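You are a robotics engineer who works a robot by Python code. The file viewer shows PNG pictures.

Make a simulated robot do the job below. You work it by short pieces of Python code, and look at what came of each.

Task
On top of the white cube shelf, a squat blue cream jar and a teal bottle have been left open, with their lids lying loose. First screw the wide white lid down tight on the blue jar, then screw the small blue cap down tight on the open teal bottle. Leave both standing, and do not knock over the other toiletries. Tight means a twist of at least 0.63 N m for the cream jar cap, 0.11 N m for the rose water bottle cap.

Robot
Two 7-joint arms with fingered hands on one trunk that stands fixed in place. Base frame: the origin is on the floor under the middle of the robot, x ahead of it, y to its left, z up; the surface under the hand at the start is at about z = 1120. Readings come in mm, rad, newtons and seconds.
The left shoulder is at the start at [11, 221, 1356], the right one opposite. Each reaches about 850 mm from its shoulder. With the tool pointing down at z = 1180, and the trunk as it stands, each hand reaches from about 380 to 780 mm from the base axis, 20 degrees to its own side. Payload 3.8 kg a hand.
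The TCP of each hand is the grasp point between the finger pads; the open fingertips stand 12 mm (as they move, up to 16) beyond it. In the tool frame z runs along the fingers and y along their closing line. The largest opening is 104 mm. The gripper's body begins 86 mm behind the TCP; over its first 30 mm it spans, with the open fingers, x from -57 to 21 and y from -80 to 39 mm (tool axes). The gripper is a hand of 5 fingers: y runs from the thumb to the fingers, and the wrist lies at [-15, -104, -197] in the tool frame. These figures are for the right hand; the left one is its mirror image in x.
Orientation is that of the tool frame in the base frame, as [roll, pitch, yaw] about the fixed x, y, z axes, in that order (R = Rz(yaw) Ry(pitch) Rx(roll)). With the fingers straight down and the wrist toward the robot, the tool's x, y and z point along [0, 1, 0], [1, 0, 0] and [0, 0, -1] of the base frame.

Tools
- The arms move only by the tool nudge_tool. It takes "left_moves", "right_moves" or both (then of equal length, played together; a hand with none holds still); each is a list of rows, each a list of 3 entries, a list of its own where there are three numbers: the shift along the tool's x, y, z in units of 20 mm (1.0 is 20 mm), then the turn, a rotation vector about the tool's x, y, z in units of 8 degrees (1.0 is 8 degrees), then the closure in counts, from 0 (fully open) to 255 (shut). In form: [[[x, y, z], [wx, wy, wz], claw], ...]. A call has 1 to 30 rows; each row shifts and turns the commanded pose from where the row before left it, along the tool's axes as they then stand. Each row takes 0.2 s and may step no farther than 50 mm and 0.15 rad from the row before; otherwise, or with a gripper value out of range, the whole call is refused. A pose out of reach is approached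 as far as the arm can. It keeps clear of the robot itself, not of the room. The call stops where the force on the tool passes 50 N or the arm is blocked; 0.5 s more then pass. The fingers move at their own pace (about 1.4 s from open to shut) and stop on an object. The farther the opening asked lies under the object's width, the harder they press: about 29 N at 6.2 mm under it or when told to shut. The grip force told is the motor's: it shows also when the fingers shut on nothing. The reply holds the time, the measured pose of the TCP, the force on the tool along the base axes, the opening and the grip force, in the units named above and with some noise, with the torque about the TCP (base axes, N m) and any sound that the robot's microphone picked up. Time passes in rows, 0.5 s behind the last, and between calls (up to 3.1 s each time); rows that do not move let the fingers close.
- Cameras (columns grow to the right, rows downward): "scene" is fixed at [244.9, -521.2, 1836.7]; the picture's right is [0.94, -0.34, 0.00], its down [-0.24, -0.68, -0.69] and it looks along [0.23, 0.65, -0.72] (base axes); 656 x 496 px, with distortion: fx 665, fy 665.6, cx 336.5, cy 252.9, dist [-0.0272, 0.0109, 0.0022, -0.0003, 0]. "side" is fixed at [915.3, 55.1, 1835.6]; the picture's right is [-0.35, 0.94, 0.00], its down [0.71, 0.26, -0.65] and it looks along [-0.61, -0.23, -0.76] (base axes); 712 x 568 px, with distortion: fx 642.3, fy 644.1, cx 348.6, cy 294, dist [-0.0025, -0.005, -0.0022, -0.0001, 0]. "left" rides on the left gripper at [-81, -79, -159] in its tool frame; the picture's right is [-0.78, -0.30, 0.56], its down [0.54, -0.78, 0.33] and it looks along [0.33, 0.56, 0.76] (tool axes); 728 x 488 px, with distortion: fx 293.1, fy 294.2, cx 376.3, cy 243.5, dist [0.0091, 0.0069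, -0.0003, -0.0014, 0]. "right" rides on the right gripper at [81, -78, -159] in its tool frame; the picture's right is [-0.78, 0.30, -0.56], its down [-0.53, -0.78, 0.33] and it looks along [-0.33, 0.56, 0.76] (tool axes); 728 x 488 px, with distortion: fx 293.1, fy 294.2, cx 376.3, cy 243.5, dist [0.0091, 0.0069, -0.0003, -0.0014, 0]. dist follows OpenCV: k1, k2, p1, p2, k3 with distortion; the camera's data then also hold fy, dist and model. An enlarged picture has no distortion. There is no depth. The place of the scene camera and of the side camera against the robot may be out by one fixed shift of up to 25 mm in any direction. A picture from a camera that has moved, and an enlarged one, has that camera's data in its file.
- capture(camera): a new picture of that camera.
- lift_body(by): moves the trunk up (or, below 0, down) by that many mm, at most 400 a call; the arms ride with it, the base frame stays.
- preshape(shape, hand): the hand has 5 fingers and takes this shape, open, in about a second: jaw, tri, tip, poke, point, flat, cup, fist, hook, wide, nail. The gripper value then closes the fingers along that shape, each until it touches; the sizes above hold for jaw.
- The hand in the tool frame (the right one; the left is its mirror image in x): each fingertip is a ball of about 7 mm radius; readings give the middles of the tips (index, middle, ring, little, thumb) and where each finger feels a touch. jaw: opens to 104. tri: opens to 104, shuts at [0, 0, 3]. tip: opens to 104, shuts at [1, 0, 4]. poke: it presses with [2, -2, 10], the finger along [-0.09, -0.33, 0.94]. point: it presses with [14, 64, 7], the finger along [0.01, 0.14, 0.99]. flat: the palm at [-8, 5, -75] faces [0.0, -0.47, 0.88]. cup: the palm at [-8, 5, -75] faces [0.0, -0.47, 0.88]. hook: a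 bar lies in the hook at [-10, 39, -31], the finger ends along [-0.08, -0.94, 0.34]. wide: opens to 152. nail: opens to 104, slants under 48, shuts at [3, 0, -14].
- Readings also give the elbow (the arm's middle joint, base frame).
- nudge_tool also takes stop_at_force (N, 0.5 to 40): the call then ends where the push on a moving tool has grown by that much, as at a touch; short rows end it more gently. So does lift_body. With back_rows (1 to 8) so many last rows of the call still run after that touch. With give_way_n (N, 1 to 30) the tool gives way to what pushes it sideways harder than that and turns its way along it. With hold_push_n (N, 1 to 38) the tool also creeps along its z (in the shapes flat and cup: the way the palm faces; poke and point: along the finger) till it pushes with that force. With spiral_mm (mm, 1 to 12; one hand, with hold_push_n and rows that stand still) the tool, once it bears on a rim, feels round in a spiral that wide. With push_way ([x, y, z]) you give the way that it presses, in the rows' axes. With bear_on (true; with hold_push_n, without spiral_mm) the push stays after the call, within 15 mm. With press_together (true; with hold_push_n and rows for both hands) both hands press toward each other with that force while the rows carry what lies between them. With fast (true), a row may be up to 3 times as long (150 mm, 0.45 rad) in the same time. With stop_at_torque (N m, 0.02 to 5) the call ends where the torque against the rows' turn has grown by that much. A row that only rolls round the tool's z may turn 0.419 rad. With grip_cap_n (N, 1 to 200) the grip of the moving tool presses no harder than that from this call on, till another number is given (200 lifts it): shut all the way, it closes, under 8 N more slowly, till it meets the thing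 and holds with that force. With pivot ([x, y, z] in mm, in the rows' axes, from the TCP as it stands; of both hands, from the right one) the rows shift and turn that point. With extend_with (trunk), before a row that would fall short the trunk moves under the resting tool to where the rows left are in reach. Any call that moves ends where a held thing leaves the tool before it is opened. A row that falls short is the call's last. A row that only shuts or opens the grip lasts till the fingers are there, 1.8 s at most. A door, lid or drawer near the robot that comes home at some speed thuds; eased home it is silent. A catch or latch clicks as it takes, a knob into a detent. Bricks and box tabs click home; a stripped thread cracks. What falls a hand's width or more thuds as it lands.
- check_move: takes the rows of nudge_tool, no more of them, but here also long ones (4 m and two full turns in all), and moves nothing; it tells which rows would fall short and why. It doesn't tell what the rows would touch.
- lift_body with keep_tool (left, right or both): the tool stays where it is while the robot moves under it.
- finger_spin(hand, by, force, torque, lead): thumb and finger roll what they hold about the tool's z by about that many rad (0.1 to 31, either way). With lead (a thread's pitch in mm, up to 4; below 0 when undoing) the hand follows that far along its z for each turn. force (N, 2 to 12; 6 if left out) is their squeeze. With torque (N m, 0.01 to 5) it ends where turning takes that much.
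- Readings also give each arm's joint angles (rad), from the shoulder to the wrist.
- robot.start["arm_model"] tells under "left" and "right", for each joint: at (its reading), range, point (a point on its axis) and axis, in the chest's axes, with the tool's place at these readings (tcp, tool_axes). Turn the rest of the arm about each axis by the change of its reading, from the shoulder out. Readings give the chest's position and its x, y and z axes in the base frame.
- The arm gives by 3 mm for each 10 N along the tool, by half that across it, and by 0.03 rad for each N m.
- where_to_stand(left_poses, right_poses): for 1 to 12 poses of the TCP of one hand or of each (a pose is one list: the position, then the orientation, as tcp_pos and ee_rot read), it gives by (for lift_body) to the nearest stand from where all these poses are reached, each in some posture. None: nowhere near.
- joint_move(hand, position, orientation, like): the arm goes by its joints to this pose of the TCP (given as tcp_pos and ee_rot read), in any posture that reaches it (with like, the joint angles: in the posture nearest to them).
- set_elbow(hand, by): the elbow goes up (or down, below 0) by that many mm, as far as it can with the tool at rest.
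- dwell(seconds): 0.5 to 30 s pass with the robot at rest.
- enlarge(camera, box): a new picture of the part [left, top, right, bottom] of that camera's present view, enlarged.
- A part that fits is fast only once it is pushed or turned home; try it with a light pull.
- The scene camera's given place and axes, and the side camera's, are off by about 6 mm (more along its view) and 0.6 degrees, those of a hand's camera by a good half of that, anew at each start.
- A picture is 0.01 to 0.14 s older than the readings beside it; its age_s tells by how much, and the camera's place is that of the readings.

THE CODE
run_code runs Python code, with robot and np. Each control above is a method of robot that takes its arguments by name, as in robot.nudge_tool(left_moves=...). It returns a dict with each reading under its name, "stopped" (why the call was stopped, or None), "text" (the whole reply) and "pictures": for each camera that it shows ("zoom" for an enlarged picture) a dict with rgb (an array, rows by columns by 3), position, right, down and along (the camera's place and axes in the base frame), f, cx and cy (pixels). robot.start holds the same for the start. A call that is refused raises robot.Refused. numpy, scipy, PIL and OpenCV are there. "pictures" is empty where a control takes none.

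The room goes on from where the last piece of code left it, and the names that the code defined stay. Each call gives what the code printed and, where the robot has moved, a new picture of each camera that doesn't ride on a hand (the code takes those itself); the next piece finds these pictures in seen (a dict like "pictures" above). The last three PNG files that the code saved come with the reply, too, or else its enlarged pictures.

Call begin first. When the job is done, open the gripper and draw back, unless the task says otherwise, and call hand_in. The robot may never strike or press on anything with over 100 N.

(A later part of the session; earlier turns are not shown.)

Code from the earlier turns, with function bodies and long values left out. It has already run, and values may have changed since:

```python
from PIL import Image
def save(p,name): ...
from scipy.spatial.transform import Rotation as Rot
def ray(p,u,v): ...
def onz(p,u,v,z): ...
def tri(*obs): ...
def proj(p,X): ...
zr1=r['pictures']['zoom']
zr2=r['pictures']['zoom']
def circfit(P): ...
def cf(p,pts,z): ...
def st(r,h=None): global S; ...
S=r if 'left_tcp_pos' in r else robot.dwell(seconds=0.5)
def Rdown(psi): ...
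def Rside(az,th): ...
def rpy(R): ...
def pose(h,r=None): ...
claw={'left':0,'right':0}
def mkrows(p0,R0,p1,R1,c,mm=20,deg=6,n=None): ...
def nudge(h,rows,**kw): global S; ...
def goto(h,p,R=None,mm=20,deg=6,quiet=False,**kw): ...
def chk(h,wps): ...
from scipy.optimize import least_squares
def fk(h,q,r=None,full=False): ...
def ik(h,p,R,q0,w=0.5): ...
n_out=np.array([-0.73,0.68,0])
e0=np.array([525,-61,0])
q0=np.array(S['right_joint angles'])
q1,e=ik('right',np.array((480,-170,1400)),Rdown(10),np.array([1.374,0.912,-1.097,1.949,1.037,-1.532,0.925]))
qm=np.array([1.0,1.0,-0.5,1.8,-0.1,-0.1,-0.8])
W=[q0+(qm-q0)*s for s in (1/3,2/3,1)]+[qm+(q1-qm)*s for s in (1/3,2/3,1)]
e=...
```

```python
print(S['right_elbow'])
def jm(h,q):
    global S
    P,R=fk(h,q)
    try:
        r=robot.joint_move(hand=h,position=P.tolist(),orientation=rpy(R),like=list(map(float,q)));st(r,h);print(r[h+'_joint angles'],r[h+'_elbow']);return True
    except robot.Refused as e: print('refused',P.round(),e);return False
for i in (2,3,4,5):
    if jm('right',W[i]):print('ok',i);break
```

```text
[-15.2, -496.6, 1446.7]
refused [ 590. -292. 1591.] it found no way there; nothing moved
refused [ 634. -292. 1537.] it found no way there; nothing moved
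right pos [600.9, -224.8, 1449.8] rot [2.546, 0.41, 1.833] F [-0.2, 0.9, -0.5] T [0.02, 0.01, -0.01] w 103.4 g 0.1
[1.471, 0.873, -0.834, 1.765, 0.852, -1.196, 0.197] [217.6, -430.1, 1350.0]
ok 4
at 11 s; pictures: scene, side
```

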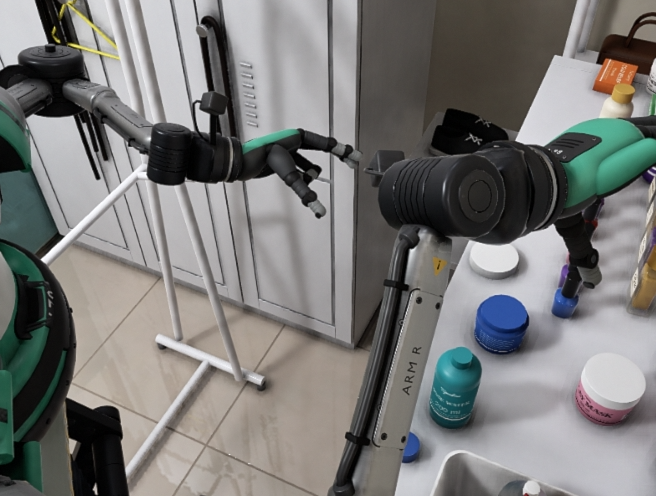

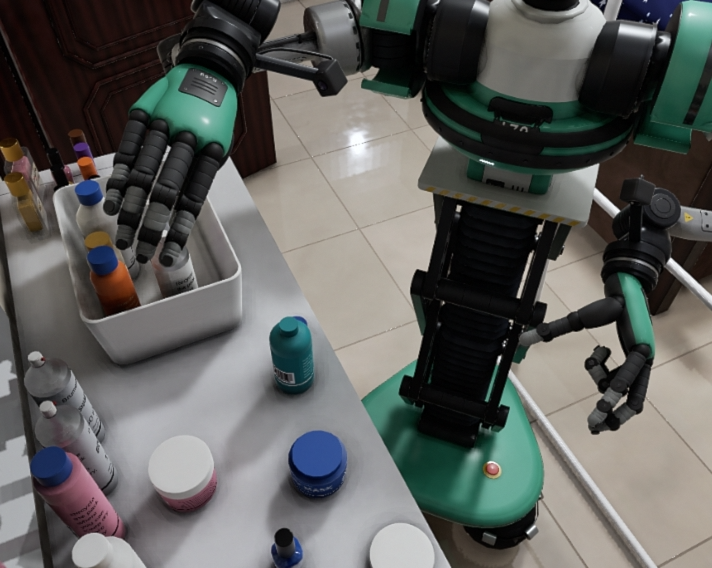

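```python
r=robot.preshape(shape='tri',hand='right');S=r
chk('right',[((580,-130,1340),Rdown(20)),((610,-96,1260),Rdown(20)),((671,24,1230),Rdown(25)),((671,24,1131),Rdown(25)),((671,24,1220),Rdown(25)),((610,-96,1220),Rdown(25)),((610,-96,1175),Rdown(70)),((610,-96,1175),Rdown(-20)),((610,-96,1175),Rdown(-70))])
goto('right',(580,-130,1350),Rdown(20),mm=25)
goto('right',(610,-96,1270),Rdown(20),mm=20)
print(S['right_fingertips'],S['right_joint angles'])
def cap(cam):
    return robot.capture(camera=cam)['pictures'][cam]
SZ={'left':(728,488),'right':(728,488),'scene':(656,496),'side':(712,568)}
def zoom(cam,X,half,base=None):
    base=base or cap(cam);W_,H_=SZ[cam]
    u,v=proj(base,X)[0];dist=(np.array(X)-base['position'])@base['along']
    hh=max(half*base['f']/dist,H_/12);hw=hh*W_/H_
    hw=min(hw,W_/2);hh=min(hh,H_/2)
    u=np.clip(u,hw,W_-hw);v=np.clip(v,hh,H_-hh)
    return robot.enlarge(camera=cam,box=[int(u-hw),int(v-hh),int(u+hw),int(v+hh)])['pictures']['zoom']
c=cap('right');save(c,'a.png')
V={}
V['jar1']=zoom('right',(610,-96,1160),55,c);save(V['jar1'],'b.png')
V['lid1']=zoom('right',(671,24,1130),55,c);save(V['lid1'],'c.png')
V['bot1']=zoom('right',(503,-174,1200),70,c)
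```

```text
every row is in reach
right fingertips at the last pose, as now bent (base frame): [[638.0, -146.0, 1173.0], [621.0, -153.0, 1172.0], [584.0, -97.0, 1226.0], [571.0, -98.0, 1233.0], [590.0, -39.0, 1174.0]]
right pos [580.0, -129.3, 1350.0] rot [3.137, -0.002, 1.922] F [-0.1, -0.2, 0.2] T [0.03, -0.05, 0.04] w 101.8 g 0.0
right pos [609.7, -93.9, 1271.2] rot [3.14, -0.001, 1.914] F [-0.3, 1.0, 0.3] T [0.0, 0.01, 0.0] w 101.8 g 0.1
[[9.0, 58.1, 2.9], [-9.6, 59.5, 4.6], [-25.8, -7.7, -54.7], [-36.1, -7.7, -61.8], [-0.8, -59.8, 2.1]] [1.424, 0.468, -0.991, 1.34, 1.044, -1.429, 0.384]
at 15 s; pictures: scene, side, a.png, b.png, c.png
```

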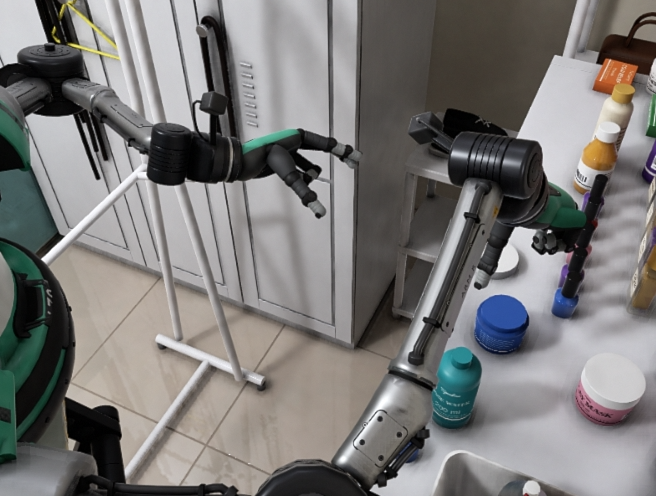

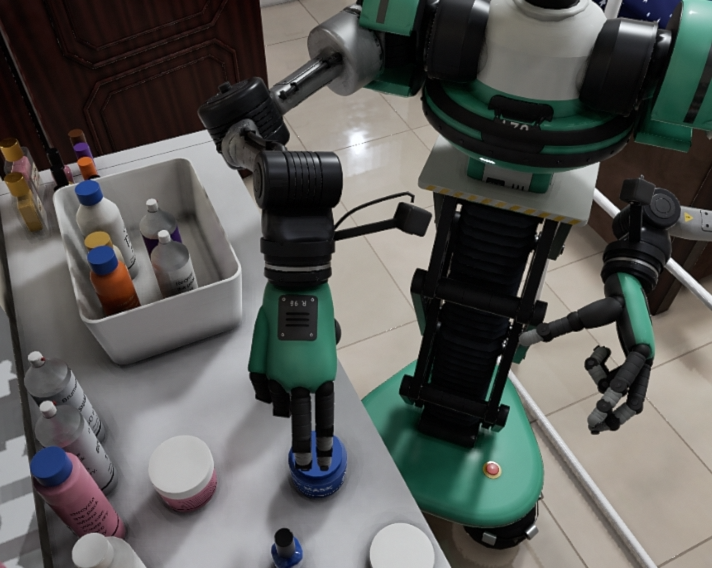

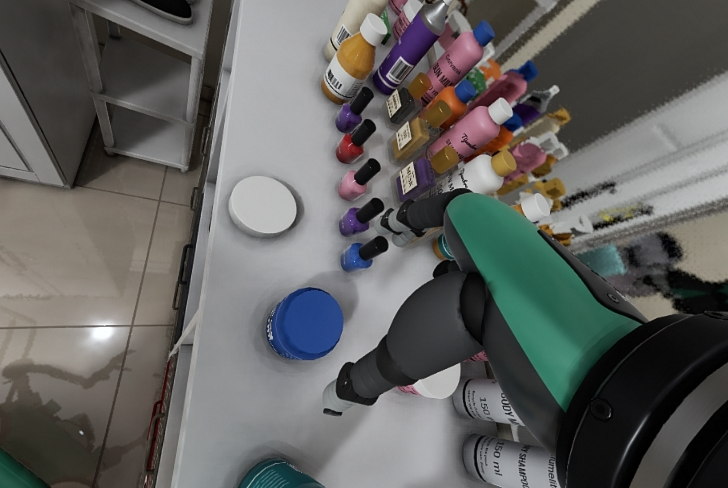

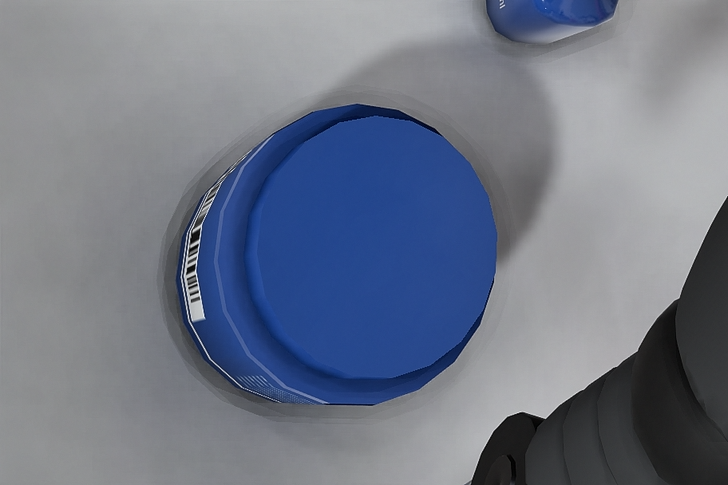

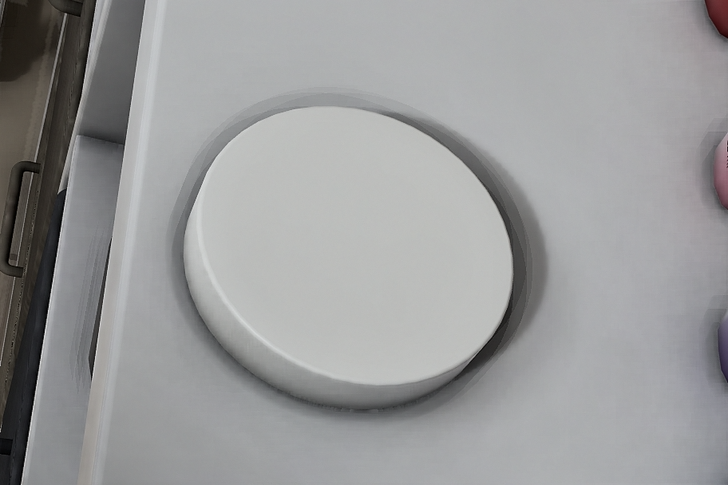

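```python
def hold(h,n=2): return nudge(h,[[[0,0,0],[0,0,0],claw[h]]]*n)
VP={'jar1':pose('right'),'lid1':pose('right'),'bot1':pose('right')}
def snap(name,X,half,cam='right'):
    V[name]=zoom(cam,X,half);
    if cam in('left','right'):VP[name]=pose(cam)
    return V[name]
goto('right',(610,-96,1250),Rdown(70),mm=20,deg=5);hold('right')
snap('jar2',(610,-96,1160),55);snap('lid2',(671,24,1130),55);snap('bot2',(503,-174,1220),50)
goto('right',(610,-96,1260),Rdown(-45),mm=20,deg=5);hold('right')
snap('jar3',(610,-96,1160),55);snap('lid3',(671,24,1130),55)
def montage(ims,name,cols=2):
    ims=[np.asarray(i['rgb'] if isinstance(i,dict) else i).astype(np.uint8) for i in ims]
    h=max(i.shape[0] for i in ims);w=max(i.shape[1] for i in ims);rows=(len(ims)+cols-1)//cols
    M=np.zeros((rows*h,cols*w,3),np.uint8)
    for k,i in enumerate(ims):M[k//cols*h:k//cols*h+i.shape[0],k%cols*w:k%cols*w+i.shape[1]]=i
    Image.fromarray(M).save(name)
montage([V[k] for k in('jar2','lid2','jar3','lid3')],'a.png')
st(S,'right')
```

```text
right pos [609.2, -97.9, 1249.3] rot [-3.141, 0.003, 2.799] F [0.0, 0.6, 0.1] T [0.01, 0.0, -0.01] w 101.8 g 0.0
right pos [610.0, -97.7, 1260.5] rot [3.135, 0.0, 0.788] F [-0.2, 0.4, 0.1] T [0.01, 0.01, -0.02] w 101.8 g 0.0
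right pos [610.3, -98.1, 1260.5] rot [3.136, 0.0, 0.788] F [-0.9, 0.0, -0.1] T [0.03, 0.0, -0.04] w 101.8 g 0.1
at 24 s; pictures: scene, side, a.png
```

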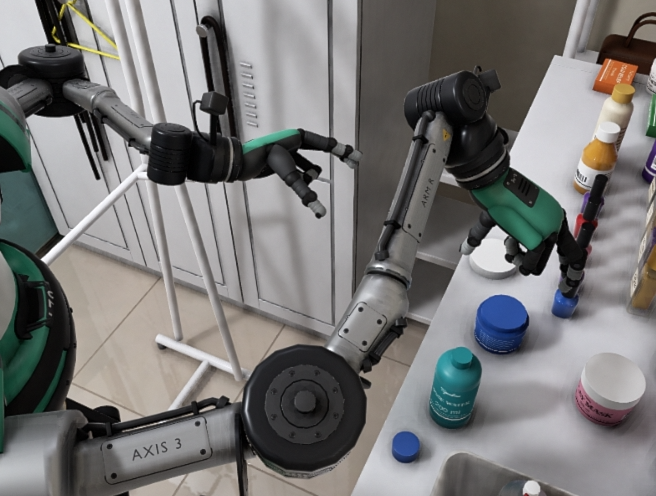

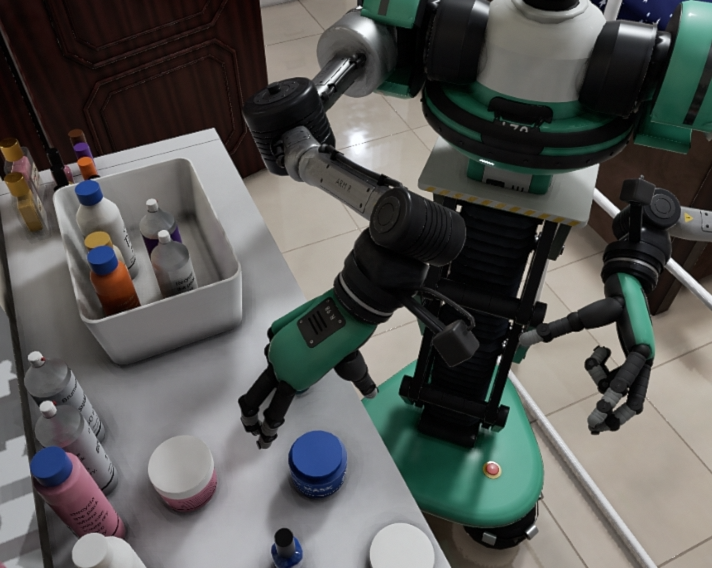

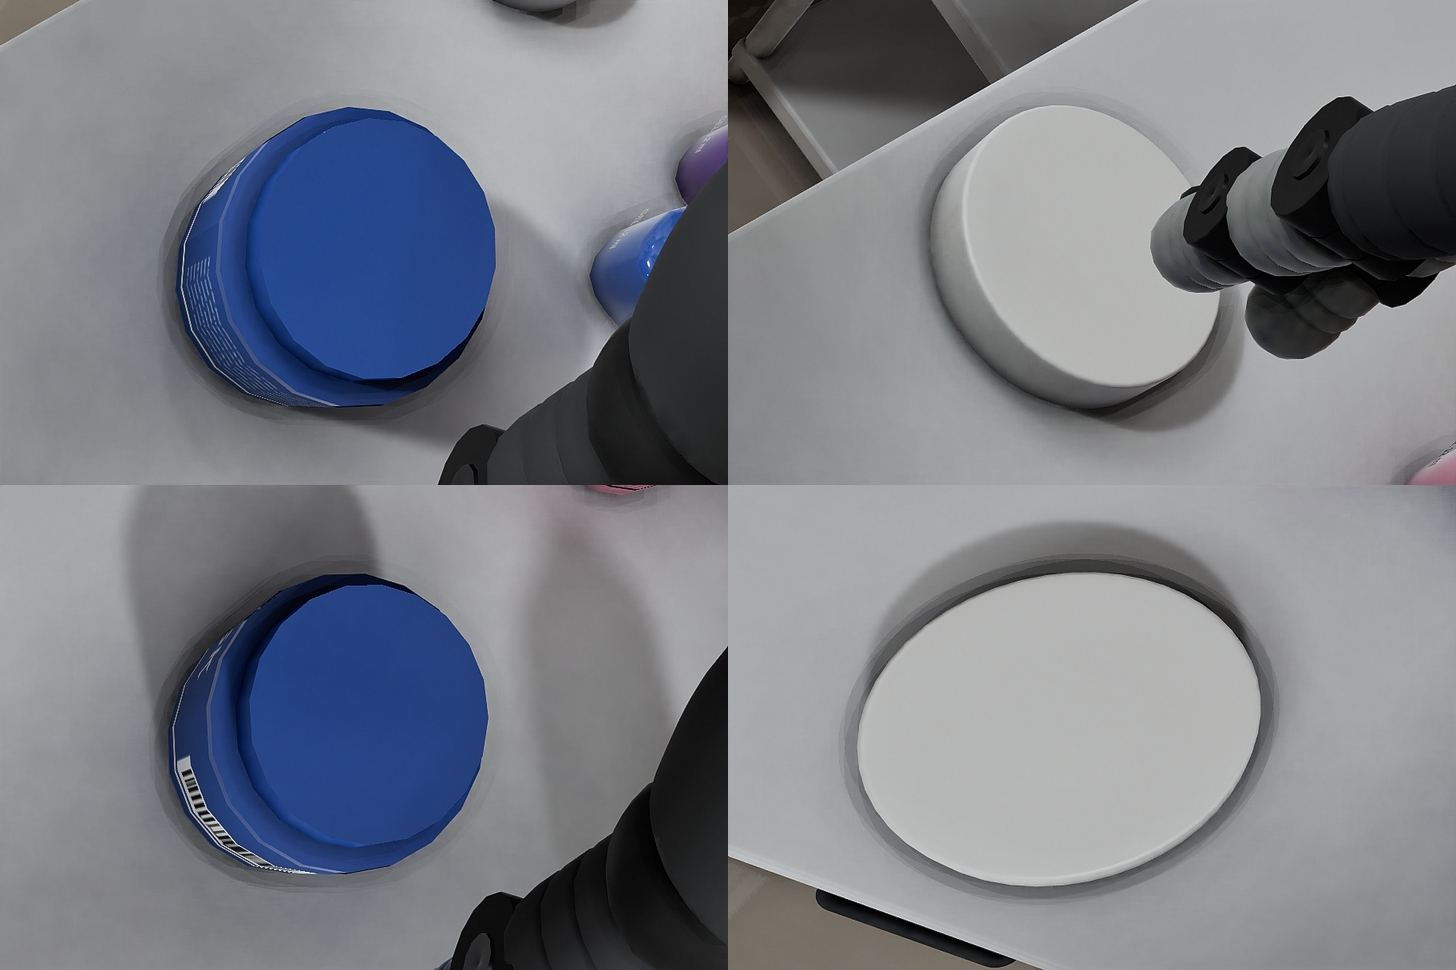

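```python
from scipy.ndimage import map_coordinates,gaussian_filter
OBS=[] # (view,obj,pts)
OBS.append(('jar1','jar',[(378,116),(440,136),(484,188),(497,250),(480,310),(440,356),(385,378),(325,364),(280,320),(258,255),(270,190),(315,136)]))
OBS.append(('jar2','jar',[(375,119),(435,137),(482,190),(495,255),(478,318),(435,364),(380,381),(318,364),(272,315),(259,250),(272,182),(315,134)]))
OBS.append(('jar3','jar',[(368,101),(430,118),(474,168),(488,232),(472,296),(430,343),(372,362),(312,345),(266,298),(249,232),(262,168),(305,119)]))
OBS.append(('lid1','lid',[(330,107),(400,122),(470,170),(512,255),(495,330),(440,373),(380,384),(300,364),(230,304),(198,220),(215,160),(265,119)]))
OBS.append(('lid2','lid',[(330,105),(390,127),(435,168),(465,360),(400,387),(330,364),(270,298),(240,210),(255,143)]))
OBS.append(('lid3','lid',[(380,88),(470,113),(532,215),(480,325),(400,378),(300,400),(190,368),(131,265),(180,165),(270,108)]))
V['zr1']=zr1;V['zr2']=zr2;VP['zr1']=VP['zr2']=pose('right',robot.start)
OBS.append(('zr1','jar',[(329,310),(380,266),(471,345),(420,382),(440,287),(360,360)]))
OBS.append(('zr1','lid',[(109,85),(165,47),(290,145),(235,181)]))
def corr(p,x,h='right',Rt=None):
    # x: translation in the camera frame (3), rotation in camera frame(3)
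    C=np.array([p['right'],p['down'],p['along']]).T
    q=dict(p);q['position']=np.array(p['position'])+C@x[:3];C=C@Rot.from_rotvec(x[3:6]).as_matrix()
    q['right'],q['down'],q['along']=C.T;return q
def res(x):
    out=[];O={'jar':x[6:10],'lid':x[10:14]}
    for v,o,pts in OBS:
        p=corr(V[v],x[:6]);c=O[o]
        for u,w in pts: out.append(np.linalg.norm(onz(p,u,w,c[2])[:2]-c[:2])-c[3]/2)
    return np.r_[np.array(out)/0.6,x[:3]/2.5,x[3:6]/0.005]
s=least_squares(res,np.r_[np.zeros(6),610,-96,1176,56,671,24,1135,68],x_scale=np.r_[1,1,1,.003,.003,.003,np.ones(8)])
print(s.x[:3],np.degrees(s.x[3:6]),s.x[6:10],s.x[10:],np.std(s.fun[:-6])*.6)
print(np.sqrt(np.diag(np.linalg.inv(s.jac.T@s.jac))))
XR=s.x[:6].copy()
for v,o,pts in OBS:
    z=s.x[8] if o=='jar' else s.x[12]
    print(v,o,cf(V[v],pts,z),cf(corr(V[v],XR),pts,z))
# lid lower rim, jar body
p=corr(V['lid1'],XR)
for z in (1118,1120,1122,1124): print(z,[round(np.linalg.norm(onz(p,u,v,z)[:2]-s.x[10:12]),1) for u,v in [(185,270),(215,335),(280,390),(360,409),(420,396)]])
```

```text
[1.869 0.173 1.244] [ 0.175  0.519 -0.065] [ 612.104  -97.551 1176.792   54.938] [ 669.938   19.569 1142.682   65.415] 0.6975184229193765
[1.526 0.98  1.952 0.003 0.002 0.002 0.189 0.18  2.83  0.295 0.633 0.586
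 3.188 0.397]
jar1 jar (array([607.274, -95.292]), np.float64(54.058777112211686), np.float64(0.158125187701166)) (array([611.614, -98.08 ]), np.float64(54.42063464596501), np.float64(0.16116370130098098))
jar2 jar (array([607.329, -98.483]), np.float64(54.56924517272681), np.float64(0.2033829911582159)) (array([612.089, -96.966]), np.float64(54.95702166868524), np.float64(0.20750644505666707))
jar3 jar (array([613.159, -92.461]), np.float64(54.661668207220366), np.float64(0.14845295712814405)) (array([612.536, -97.503]), np.float64(55.045325107335096), np.float64(0.16981540037295054))
lid1 lid (array([664.46 ,  21.542]), np.float64(65.36141934871625), np.float64(0.15800981503180514)) (array([669.34 ,  19.076]), np.float64(65.73942325928174), np.float64(0.131548397214432))
lid2 lid (array([664.374,  17.226]), np.float64(63.394761137167734), np.float64(1.147152323670002)) (array([670.213,  19.907]), np.float64(64.09351058595358), np.float64(1.0761677052663023))
lid3 lid (array([670.829,  24.574]), np.float64(65.65422497491558), np.float64(0.5966511974719662)) (array([670.264,  19.697]), np.float64(65.65586722571786), np.float64(0.6188043998990419))
zr1 jar (array([606.651, -93.171]), np.float64(55.30081040976574), np.float64(0.22469593964395537)) (array([612.218, -97.861]), np.float64(55.67473722805574), np.float64(0.2910214257729616))
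zr1 lid (array([664.226,  24.607]), np.float64(66.86830477169474), np.float64(0.06453023715341652)) (array([669.838,  19.896]), np.float64(67.03041514850634), np.float64(0.09491066902874797))
1118 [np.float64(31.3), np.float64(29.5), np.float64(29.5), np.float64(30.3), np.float64(31.4)]
1120 [np.float64(31.7), np.float64(30.3), np.float64(30.4), np.float64(31.0), np.float64(31.7)]
1122 [np.float64(32.1), np.float64(31.1), np.float64(31.3), np.float64(31.7), np.float64(32.1)]
1124 [np.float64(32.5), np.float64(31.9), np.float64(32.2), np.float64(32.4), np.float64(32.4)]
at 24 s; pictures: none, as the robot has not moved
```

```python
JAR=np.array([612.1,-97.6]);LID=np.array([670.0,19.6])
def go(h,p,R=None,mm=20,deg=6,fix=True,**kw):
    r=goto(h,p,R,mm,deg,quiet=True,**kw)
    if r['stopped']: st(r,h);return r
    r=hold(h,2)
    if fix:
        for k in range(2):
            p0,R0=pose(h);R1=R0 if R is None else R
            if np.linalg.norm(p0-np.array(p))<0.6 and Rot.from_matrix(R0.T@R1).magnitude()<0.005:break
            rows=mkrows(p0,R0,p,R1,claw[h],mm,deg)+[[[0,0,0],[0,0,0],claw[h]]]*2
            r=nudge(h,rows)
    st(r,h);return r
def grip(h,c,n=2,**kw):
    return nudge(h,[[[0,0,0],[0,0,0],c]]*n,**kw)
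go('right',(640,-40,1240),Rdown(20),fix=False)
go('right',(*LID,1200),Rdown(20))
for c in (92,45):
    r=grip('right',c);print(c,r['right_width'],r['right_fingertips'])
go('right',(*LID,1165),Rdown(20),mm=10)
save(snap('lid4',(*LID,1140),70),'a.png')
save(zoom('side',(*LID,1150),60),'b.png');save(zoom('scene',(*LID,1150),60),'c.png')
```

```text
right pos [640.9, -37.9, 1238.9] rot [3.139, -0.004, 1.918] F [-0.4, 0.1, 0.4] T [0.01, 0.0, -0.03] w 101.8 g 0.1
right pos [669.5, 19.8, 1199.9] rot [-3.14, 0.0, 1.923] F [1.2, 0.0, 0.2] T [-0.03, 0.03, -0.01] w 101.8 g 0.1
92 65.1 [[8.8, 40.0, 4.2], [-8.2, 40.3, 3.8], [-24.9, -8.2, -56.9], [-37.2, -7.8, -62.0], [-0.1, -39.9, 3.4]]
45 85.9 [[9.1, 50.3, 3.6], [-8.5, 49.8, 4.3], [-24.9, -8.2, -56.9], [-37.2, -7.8, -62.0], [-0.2, -50.4, 3.6]]
right pos [670.4, 17.6, 1163.5] rot [3.138, -0.005, 1.923] F [0.2, -0.6, -0.3] T [-0.04, 0.03, 0.01] w 85.9 g 0.0
at 37 s; pictures: scene, side, a.png, b.png, c.png
```

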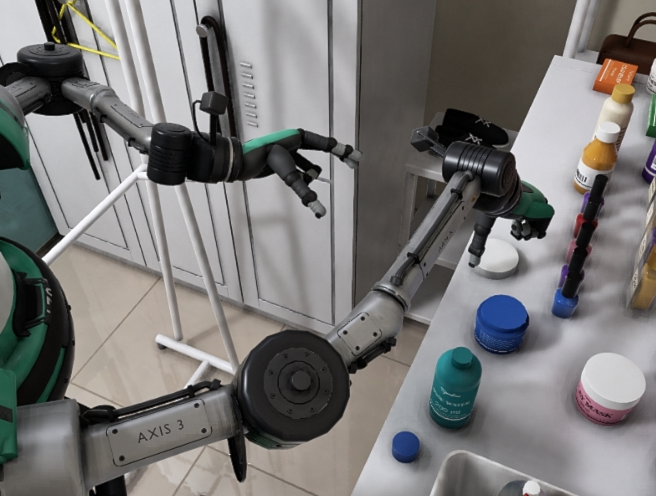

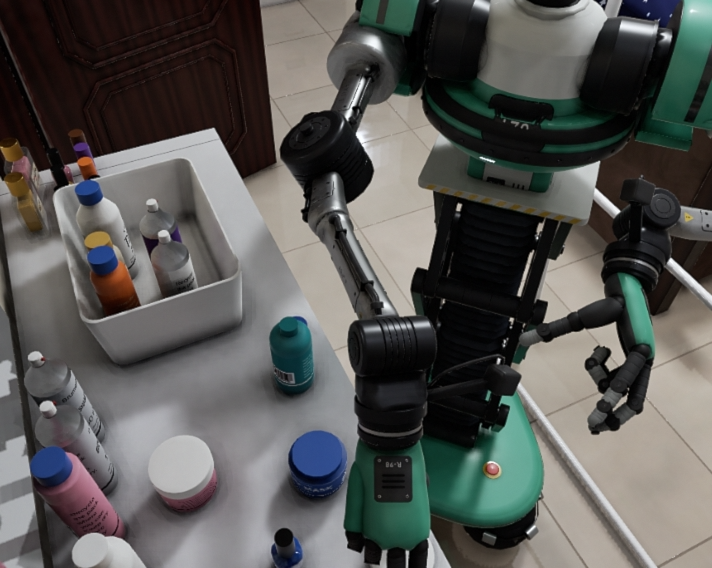

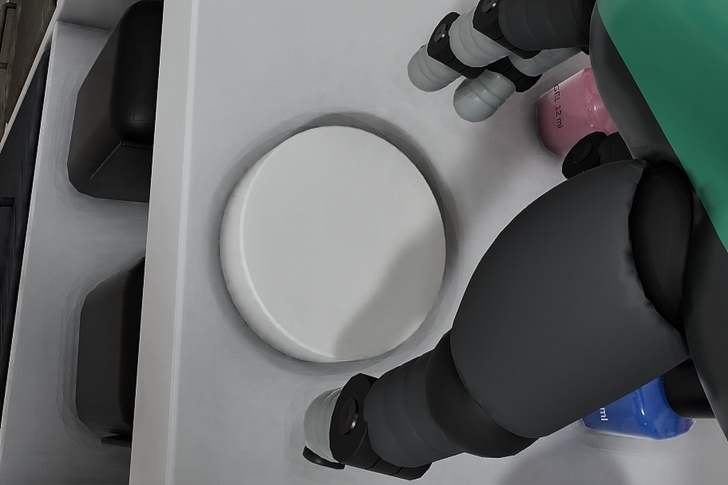

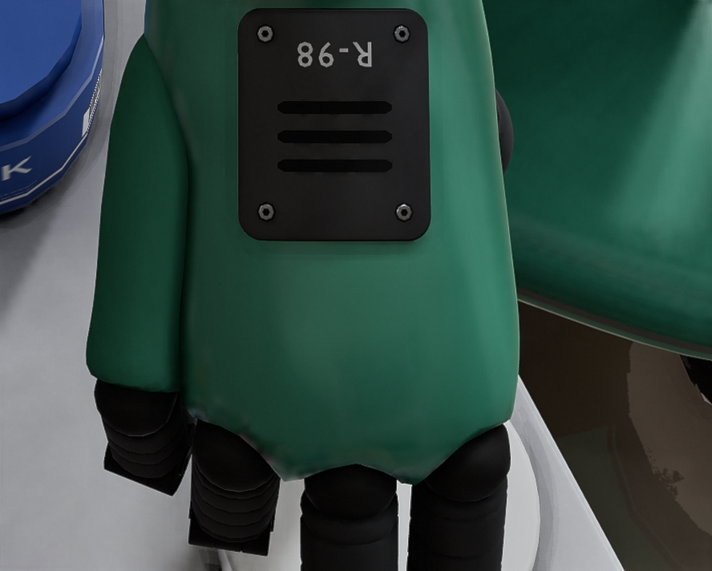

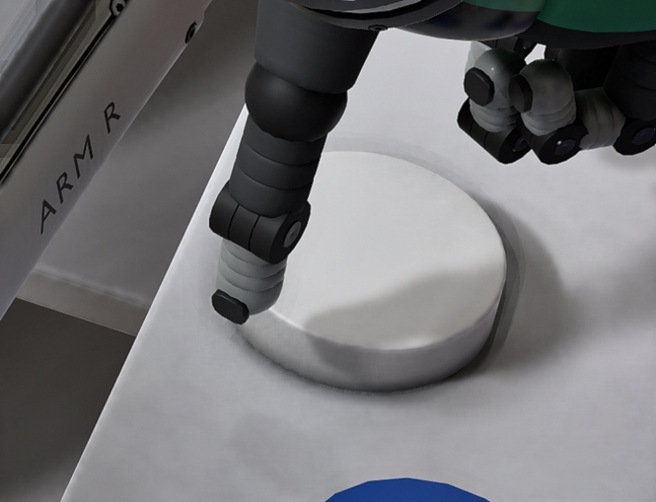

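```python
for i in range(3):
    r=hold('right',2);print(r['right_tcp_pos'],r['right_ee_rot'])
def rel(h,d,n=1,tail=0,**kw):
    p0,R0=pose(h);d=R0.T@np.array(d,float)/20/n
    return nudge(h,[[d.tolist(),[0,0,0],claw[h]]]*n+[[[0,0,0],[0,0,0],claw[h]]]*tail,**kw)
r=rel('right',(0,1,-18),4,2);st(r,'right')
r=rel('right',(0,0,-20),20,stop_at_force=3);print(r['text'])
```

```text
[670.4, 17.8, 1163.6] [3.138, -0.005, 1.923]
[670.4, 17.7, 1163.6] [3.138, -0.005, 1.923]
[670.4, 17.7, 1163.6] [3.138, -0.005, 1.923]
right pos [671.7, 20.1, 1147.7] rot [3.138, -0.005, 1.923] F [-0.4, 1.0, -0.1] T [-0.01, -0.01, 0.0] w 85.9 g 0.0
t: 43.6
left_tcp_pos: [470.0, 129.6, 1240.8]
left_ee_rot: [-3.133, 1.138, 2.399]
left_ft_force: [-0.4, -0.4, 0.5]
left_ft_torque: [0.0, 0.0, 0.01]
left_width: 102.2
left_finger_force: 0.0
left_shape: tri
left_fingertips: [[-9.0, 58.6, 3.3], [8.7, 59.2, 4.0], [25.2, -6.8, -54.9], [36.5, -7.8, -61.4], [0.0, -60.1, 1.7]]
left_joint angles: [0.869, 1.157, -1.04, 2.478, 0.147, -1.248, 2.608]
left_elbow: [130.1, 477.9, 1275.7]
right_tcp_pos: [669.9, 19.3, 1132.1]
right_ee_rot: [3.135, -0.006, 1.925]
right_ft_force: [-0.5, -0.7, 2.5]
right_ft_torque: [0.01, -0.13, -0.01]
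right_width: 86.0
right_finger_force: 0.0
right_shape: tri
right_fingertips: [[9.1, 50.3, 3.6], [-8.5, 49.8, 4.3], [-24.9, -8.2, -56.9], [-37.2, -7.8, -62.0], [-0.2, -50.4, 3.6]]
right_touch: [-, [-12.3, 51.2, 12.3], -, -, -]
right_joint angles: [1.342, 0.045, -1.124, 0.771, 0.899, -1.07, 0.332]
right_elbow: [299.0, -205.3, 1302.6]
right joints allow a turn about the tool's z of: [0.698, -0.524]
trunk travel left (down, up): [-426.0, 30.0]
chest position: [-30.2, 0.2, 1356.9]
chest axes: [[1.0, 0.0, -0.0032], [0.0, 1.0, -0.0001], [0.0032, 0.0001, 1.0]]
stopped in row 19 (right hand): the force on the tool changed by as much as was asked; the commanded pose now lies on the row's line, as far along as the tool got
at 44 s; pictures: scene, side
```

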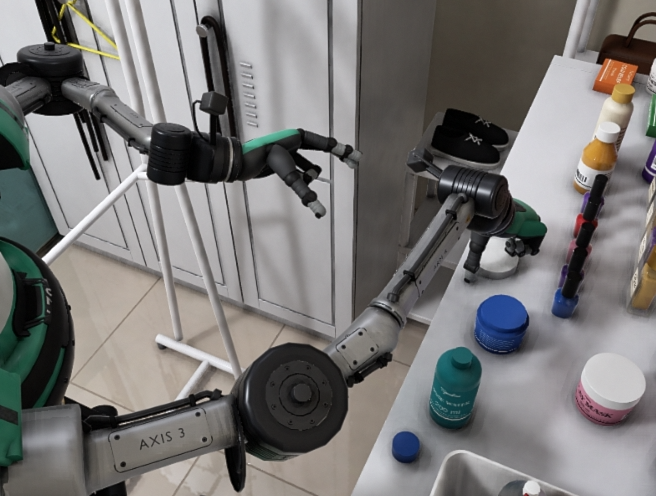

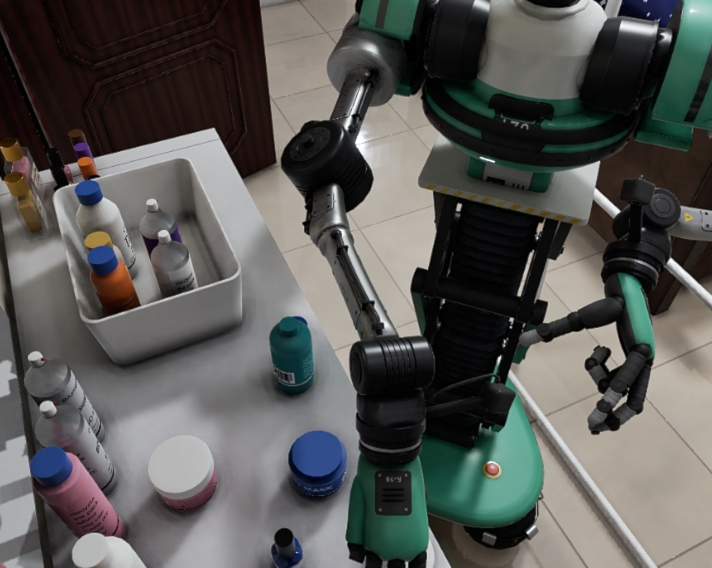

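```python
r=rel('right',(0,0,2.5),1,2);st(r,'right')
OBS[4]=('lid2','lid',[(330,105),(390,127),(435,168),(455,366),(400,387),(330,364),(270,298),(240,210),(255,143)])
OBS=[o for o in OBS if o[0]!='lid2']
OBS.append(('lid4','lid',[(335,126),(395,146),(435,197),(445,260),(428,318),(385,353),(335,360),(280,330),(248,275),(243,215),(275,150)]))
OBS.append(('lid4','lidb',[(220,245),(232,295),(265,340),(224,210)]))
OBS.append(('lid1','lidb',[(185,270),(215,335),(280,390),(360,409),(420,396)]))
OBS.append(('lid2','lidb',[(203,225),(225,305),(280,372),(365,408)]))
def res(x):
    out=[];O={'jar':x[6:10],'lid':x[10:14],'lidb':np.r_[x[10:12],1120.5,x[13]+0.6]}
    for v,o,pts in OBS:
        p=corr(V[v],x[:6]);c=O[o]
        for u,w in pts: out.append(np.linalg.norm(onz(p,u,w,c[2])[:2]-c[:2])-c[3]/2)
    return np.r_[np.array(out)/0.5,x[:3]/2.5,x[3:6]/0.005]
s=least_squares(res,np.r_[np.zeros(6),610,-96,1176,56,671,24,1135,68],x_scale=np.r_[1,1,1,.003,.003,.003,np.ones(8)])
print(s.x[:3],np.degrees(s.x[3:6]),s.x[6:10],s.x[10:],np.std(s.fun[:-6])*.5)
print(np.sqrt(np.diag(np.linalg.inv(s.jac.T@s.jac))))
XR=s.x[:6].copy()
for v,o,pts in OBS:
    z={'jar':s.x[8],'lid':s.x[12],'lidb':1120.5}[o]
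    print(v,o,cf(corr(V[v],XR),pts,z))
save(snap('lid5',(*LID,1135),55),'a.png');save(snap('Llid',(*LID,1135),55,'left'),'b.png');save(snap('Ljar',(*JAR,1150),55,'left'),'c.png')
```

```text
right pos [669.1, 19.7, 1134.6] rot [3.137, -0.002, 1.921] F [0.0, -0.5, 0.2] T [-0.01, 0.01, 0.02] w 85.8 g 0.1
[ 0.495 -0.277  4.018] [-0.344  0.222  0.326] [ 612.04   -97.532 1170.307   55.387] [ 672.25    20.88  1133.733   67.115] 0.6801566646695977
[0.73  0.511 0.616 0.002 0.002 0.002 0.157 0.15  0.575 0.199 0.317 0.217
 0.51  0.224]
jar1 jar (array([611.282, -98.059]), np.float64(54.90232144800877), np.float64(0.15807643153636325))
jar2 jar (array([612.089, -97.039]), np.float64(55.49160203343687), np.float64(0.20535495464989625))
jar3 jar (array([612.497, -97.38 ]), np.float64(55.55365942668013), np.float64(0.149125996390274))
lid1 lid (array([671.355,  20.375]), np.float64(66.74696271512249), np.float64(0.16096004921344695))
lid3 lid (array([672.472,  21.025]), np.float64(67.12024141872868), np.float64(0.6123494841971786))
zr1 jar (array([612.442, -97.876]), np.float64(55.708382126592454), np.float64(0.23314696530366813))
zr1 lid (array([673.195,  21.094]), np.float64(67.62265763431613), np.float64(0.09062910691427731))
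lid4 lid (array([673.119,  21.051]), np.float64(67.05803440939232), np.float64(0.22982529566439927))
lid4 lidb (array([674.674,  21.155]), np.float64(71.01217376169754), np.float64(0.05277868520857562))
lid1 lidb (array([669.72,  19.91]), np.float64(65.73647493930152), np.float64(0.17235613838782052))
lid2 lidb (array([675.118,  25.254]), np.float64(74.55929991836518), np.float64(0.022631783161876314))
at 45 s; pictures: scene, side, a.png, b.png, c.png
```

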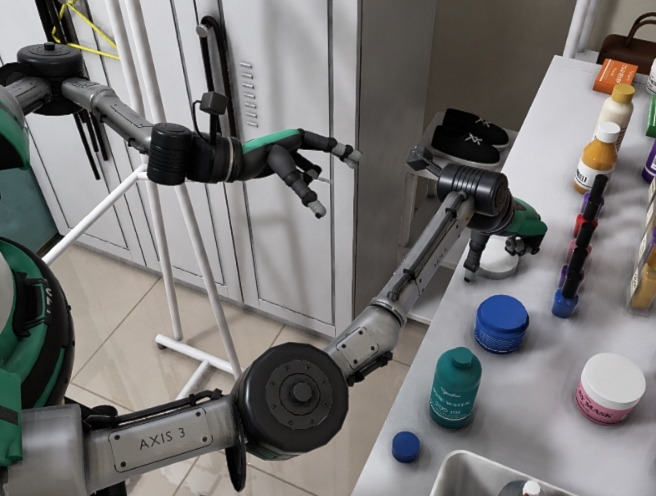

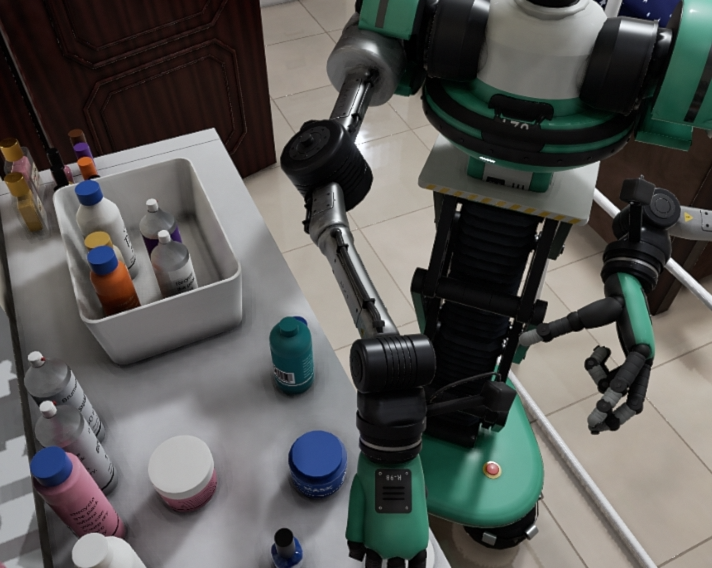

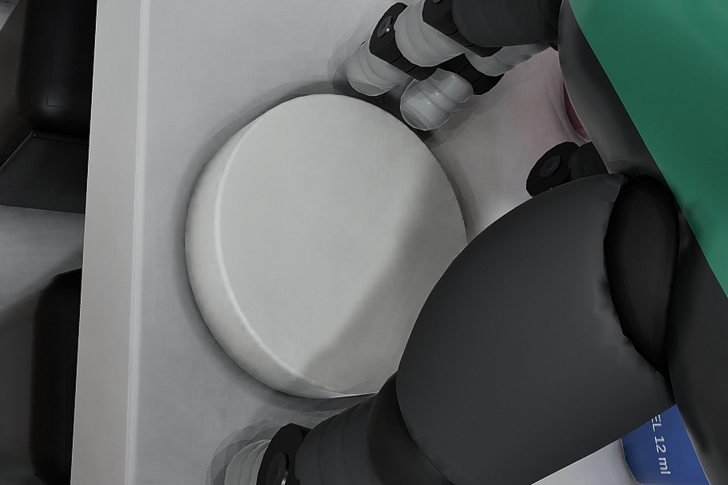

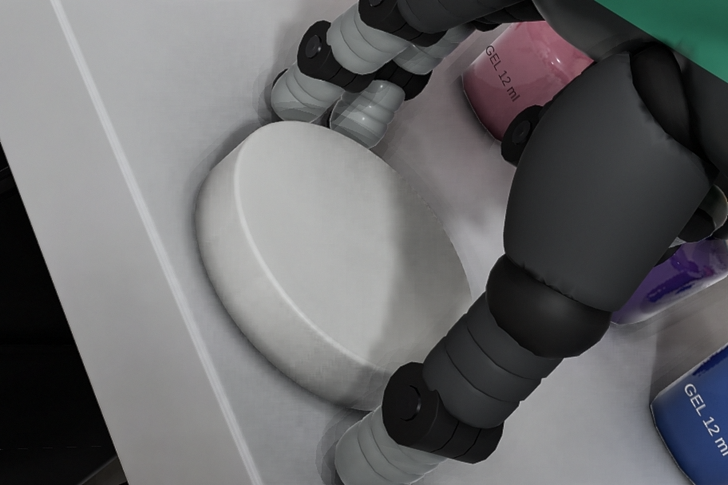

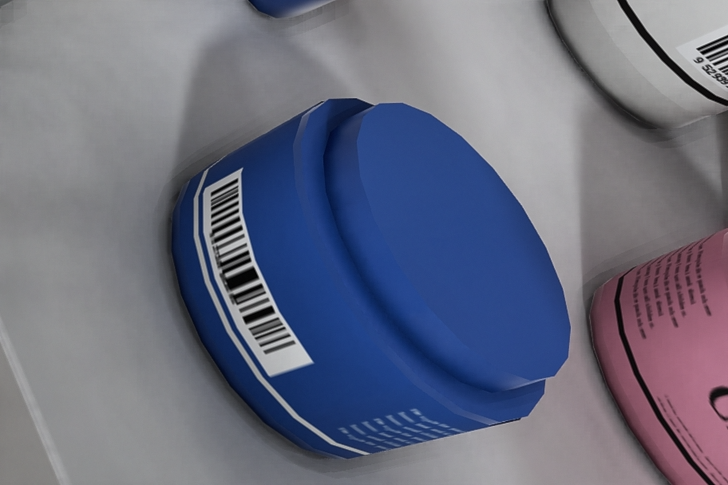

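```python
LID=np.array([672.5,21.0])
p,_=pose('right');r=rel('right',np.r_[LID,1133.4]-p,3,3);st(r,'right')
p,_=pose('right')
if np.linalg.norm(np.r_[LID,1133.4]-p)>1: r=rel('right',(np.r_[LID,1133.4]-p)*0.7,2,3);st(r,'right')
r=grip('right',75,2);st(r,'right')
r=grip('right',255,3,grip_cap_n=12);st(r,'right');print(r['right_fingertips'],r.get('right_touch'))
save(snap('lid6',(*LID,1135),55),'a.png');save(snap('Llid2',(*LID,1135),55,'left'),'b.png')
```

```text
right pos [672.7, 21.1, 1132.0] rot [3.137, -0.002, 1.921] F [0.3, -0.7, 0.3] T [-0.01, -0.01, -0.02] w 85.8 g 0.0
right pos [672.1, 19.2, 1133.9] rot [3.137, -0.002, 1.921] F [0.1, 0.2, -0.1] T [0.0, 0.01, 0.01] w 85.8 g 0.0
right pos [672.1, 19.3, 1133.9] rot [3.137, -0.002, 1.921] F [-1.2, 0.3, -0.3] T [0.01, 0.02, 0.01] w 75.5 g 0.0
right pos [672.1, 19.2, 1133.8] rot [3.137, -0.002, 1.921] F [-0.1, 0.5, -0.1] T [-0.02, 0.04, -0.01] w 59.4 g 12.1
[[9.1, 37.2, 3.7], [-8.5, 34.1, 3.7], [-24.3, -7.2, -59.4], [-35.8, -7.7, -66.6], [-0.7, -40.0, 2.5]] [[8.5, 31.8, 3.6], [-7.7, 31.1, 4.3], None, None, [-0.1, -34.3, 2.3]]
at 50 s; pictures: scene, side, a.png, b.png
```

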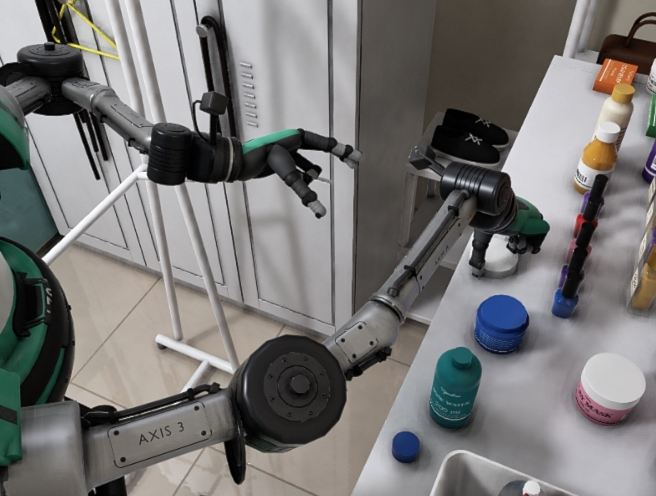

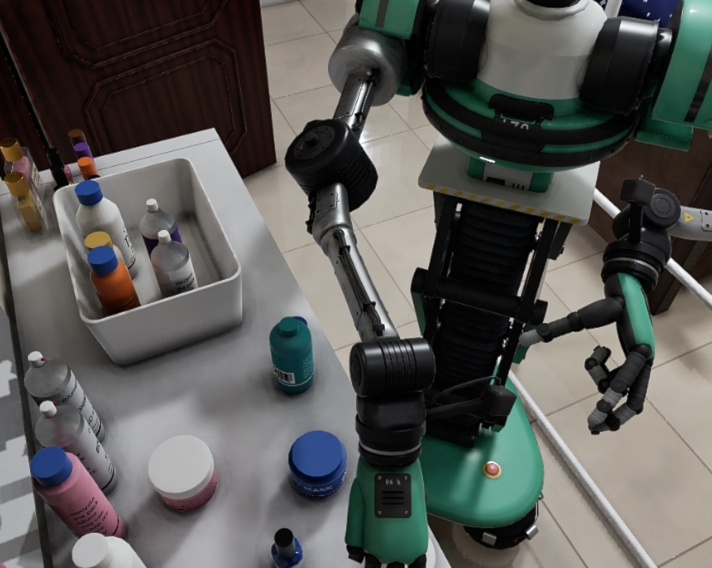

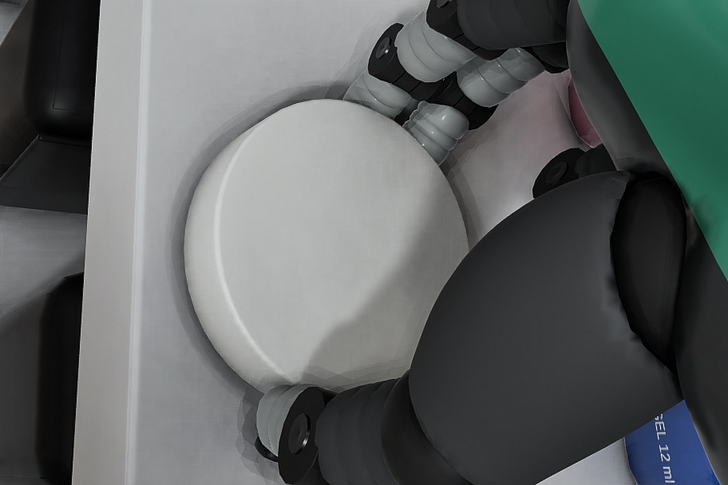

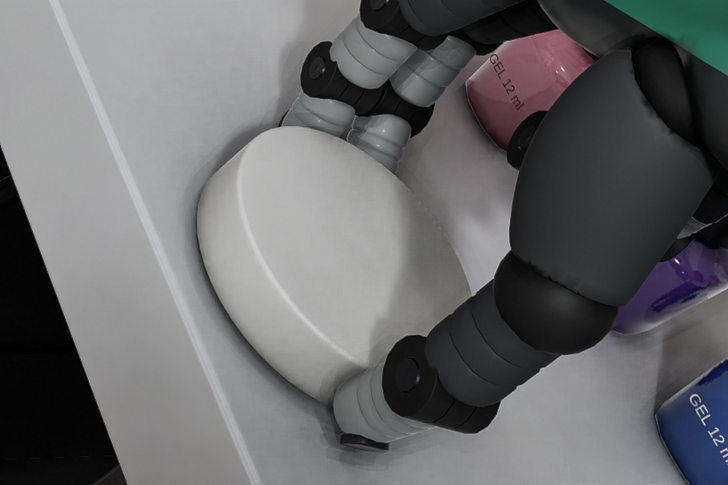

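```python
PG=pose('right')
r=rel('right',(0,0,20),5,2);st(r,'right');print(r['right_fingertips'],r.get('right_touch'))
r=rel('right',(0,0,60),6,1);st(r,'right')
go('right',(*JAR,1212),Rdown(20),mm=12,fix=False);print(S['right_fingertips'],S.get('right_touch'))
save(snap('in1',(*JAR,1190),60),'a.png');save(snap('Lin1',(*JAR,1175),60,'left'),'b.png');save(snap('Sin1',(*JAR,1180),50,'scene'),'c.png')
```

```text
right pos [673.2, 18.9, 1153.1] rot [3.137, -0.002, 1.921] F [0.1, 0.0, -0.1] T [-0.01, -0.02, 0.03] w 59.4 g 11.6
[[9.1, 37.2, 3.7], [-8.5, 34.1, 3.7], [-25.7, -4.2, -66.4], [-37.8, -6.3, -70.0], [-0.7, -40.0, 2.5]] [[7.0, 33.0, 4.1], [-7.3, 31.0, 4.2], None, None, [0.0, -33.7, 2.5]]
right pos [671.6, 21.2, 1215.3] rot [3.137, -0.002, 1.921] F [-0.3, 0.4, -0.2] T [-0.01, -0.02, 0.03] w 59.4 g 11.8
right pos [612.7, -99.7, 1212.6] rot [-3.14, 0.004, 1.922] F [0.5, 0.2, -0.1] T [-0.01, -0.01, -0.01] w 60.0 g 11.9
[[9.1, 37.2, 3.7], [-8.5, 34.1, 3.7], [-25.7, -4.2, -66.4], [-37.8, -6.3, -70.0], [-0.7, -40.0, 2.5]] [[8.3, 32.0, 3.8], [-7.7, 31.0, 3.9], None, None, [0.1, -34.2, 1.8]]
at 56 s; pictures: scene, side, a.png, b.png, c.png
```

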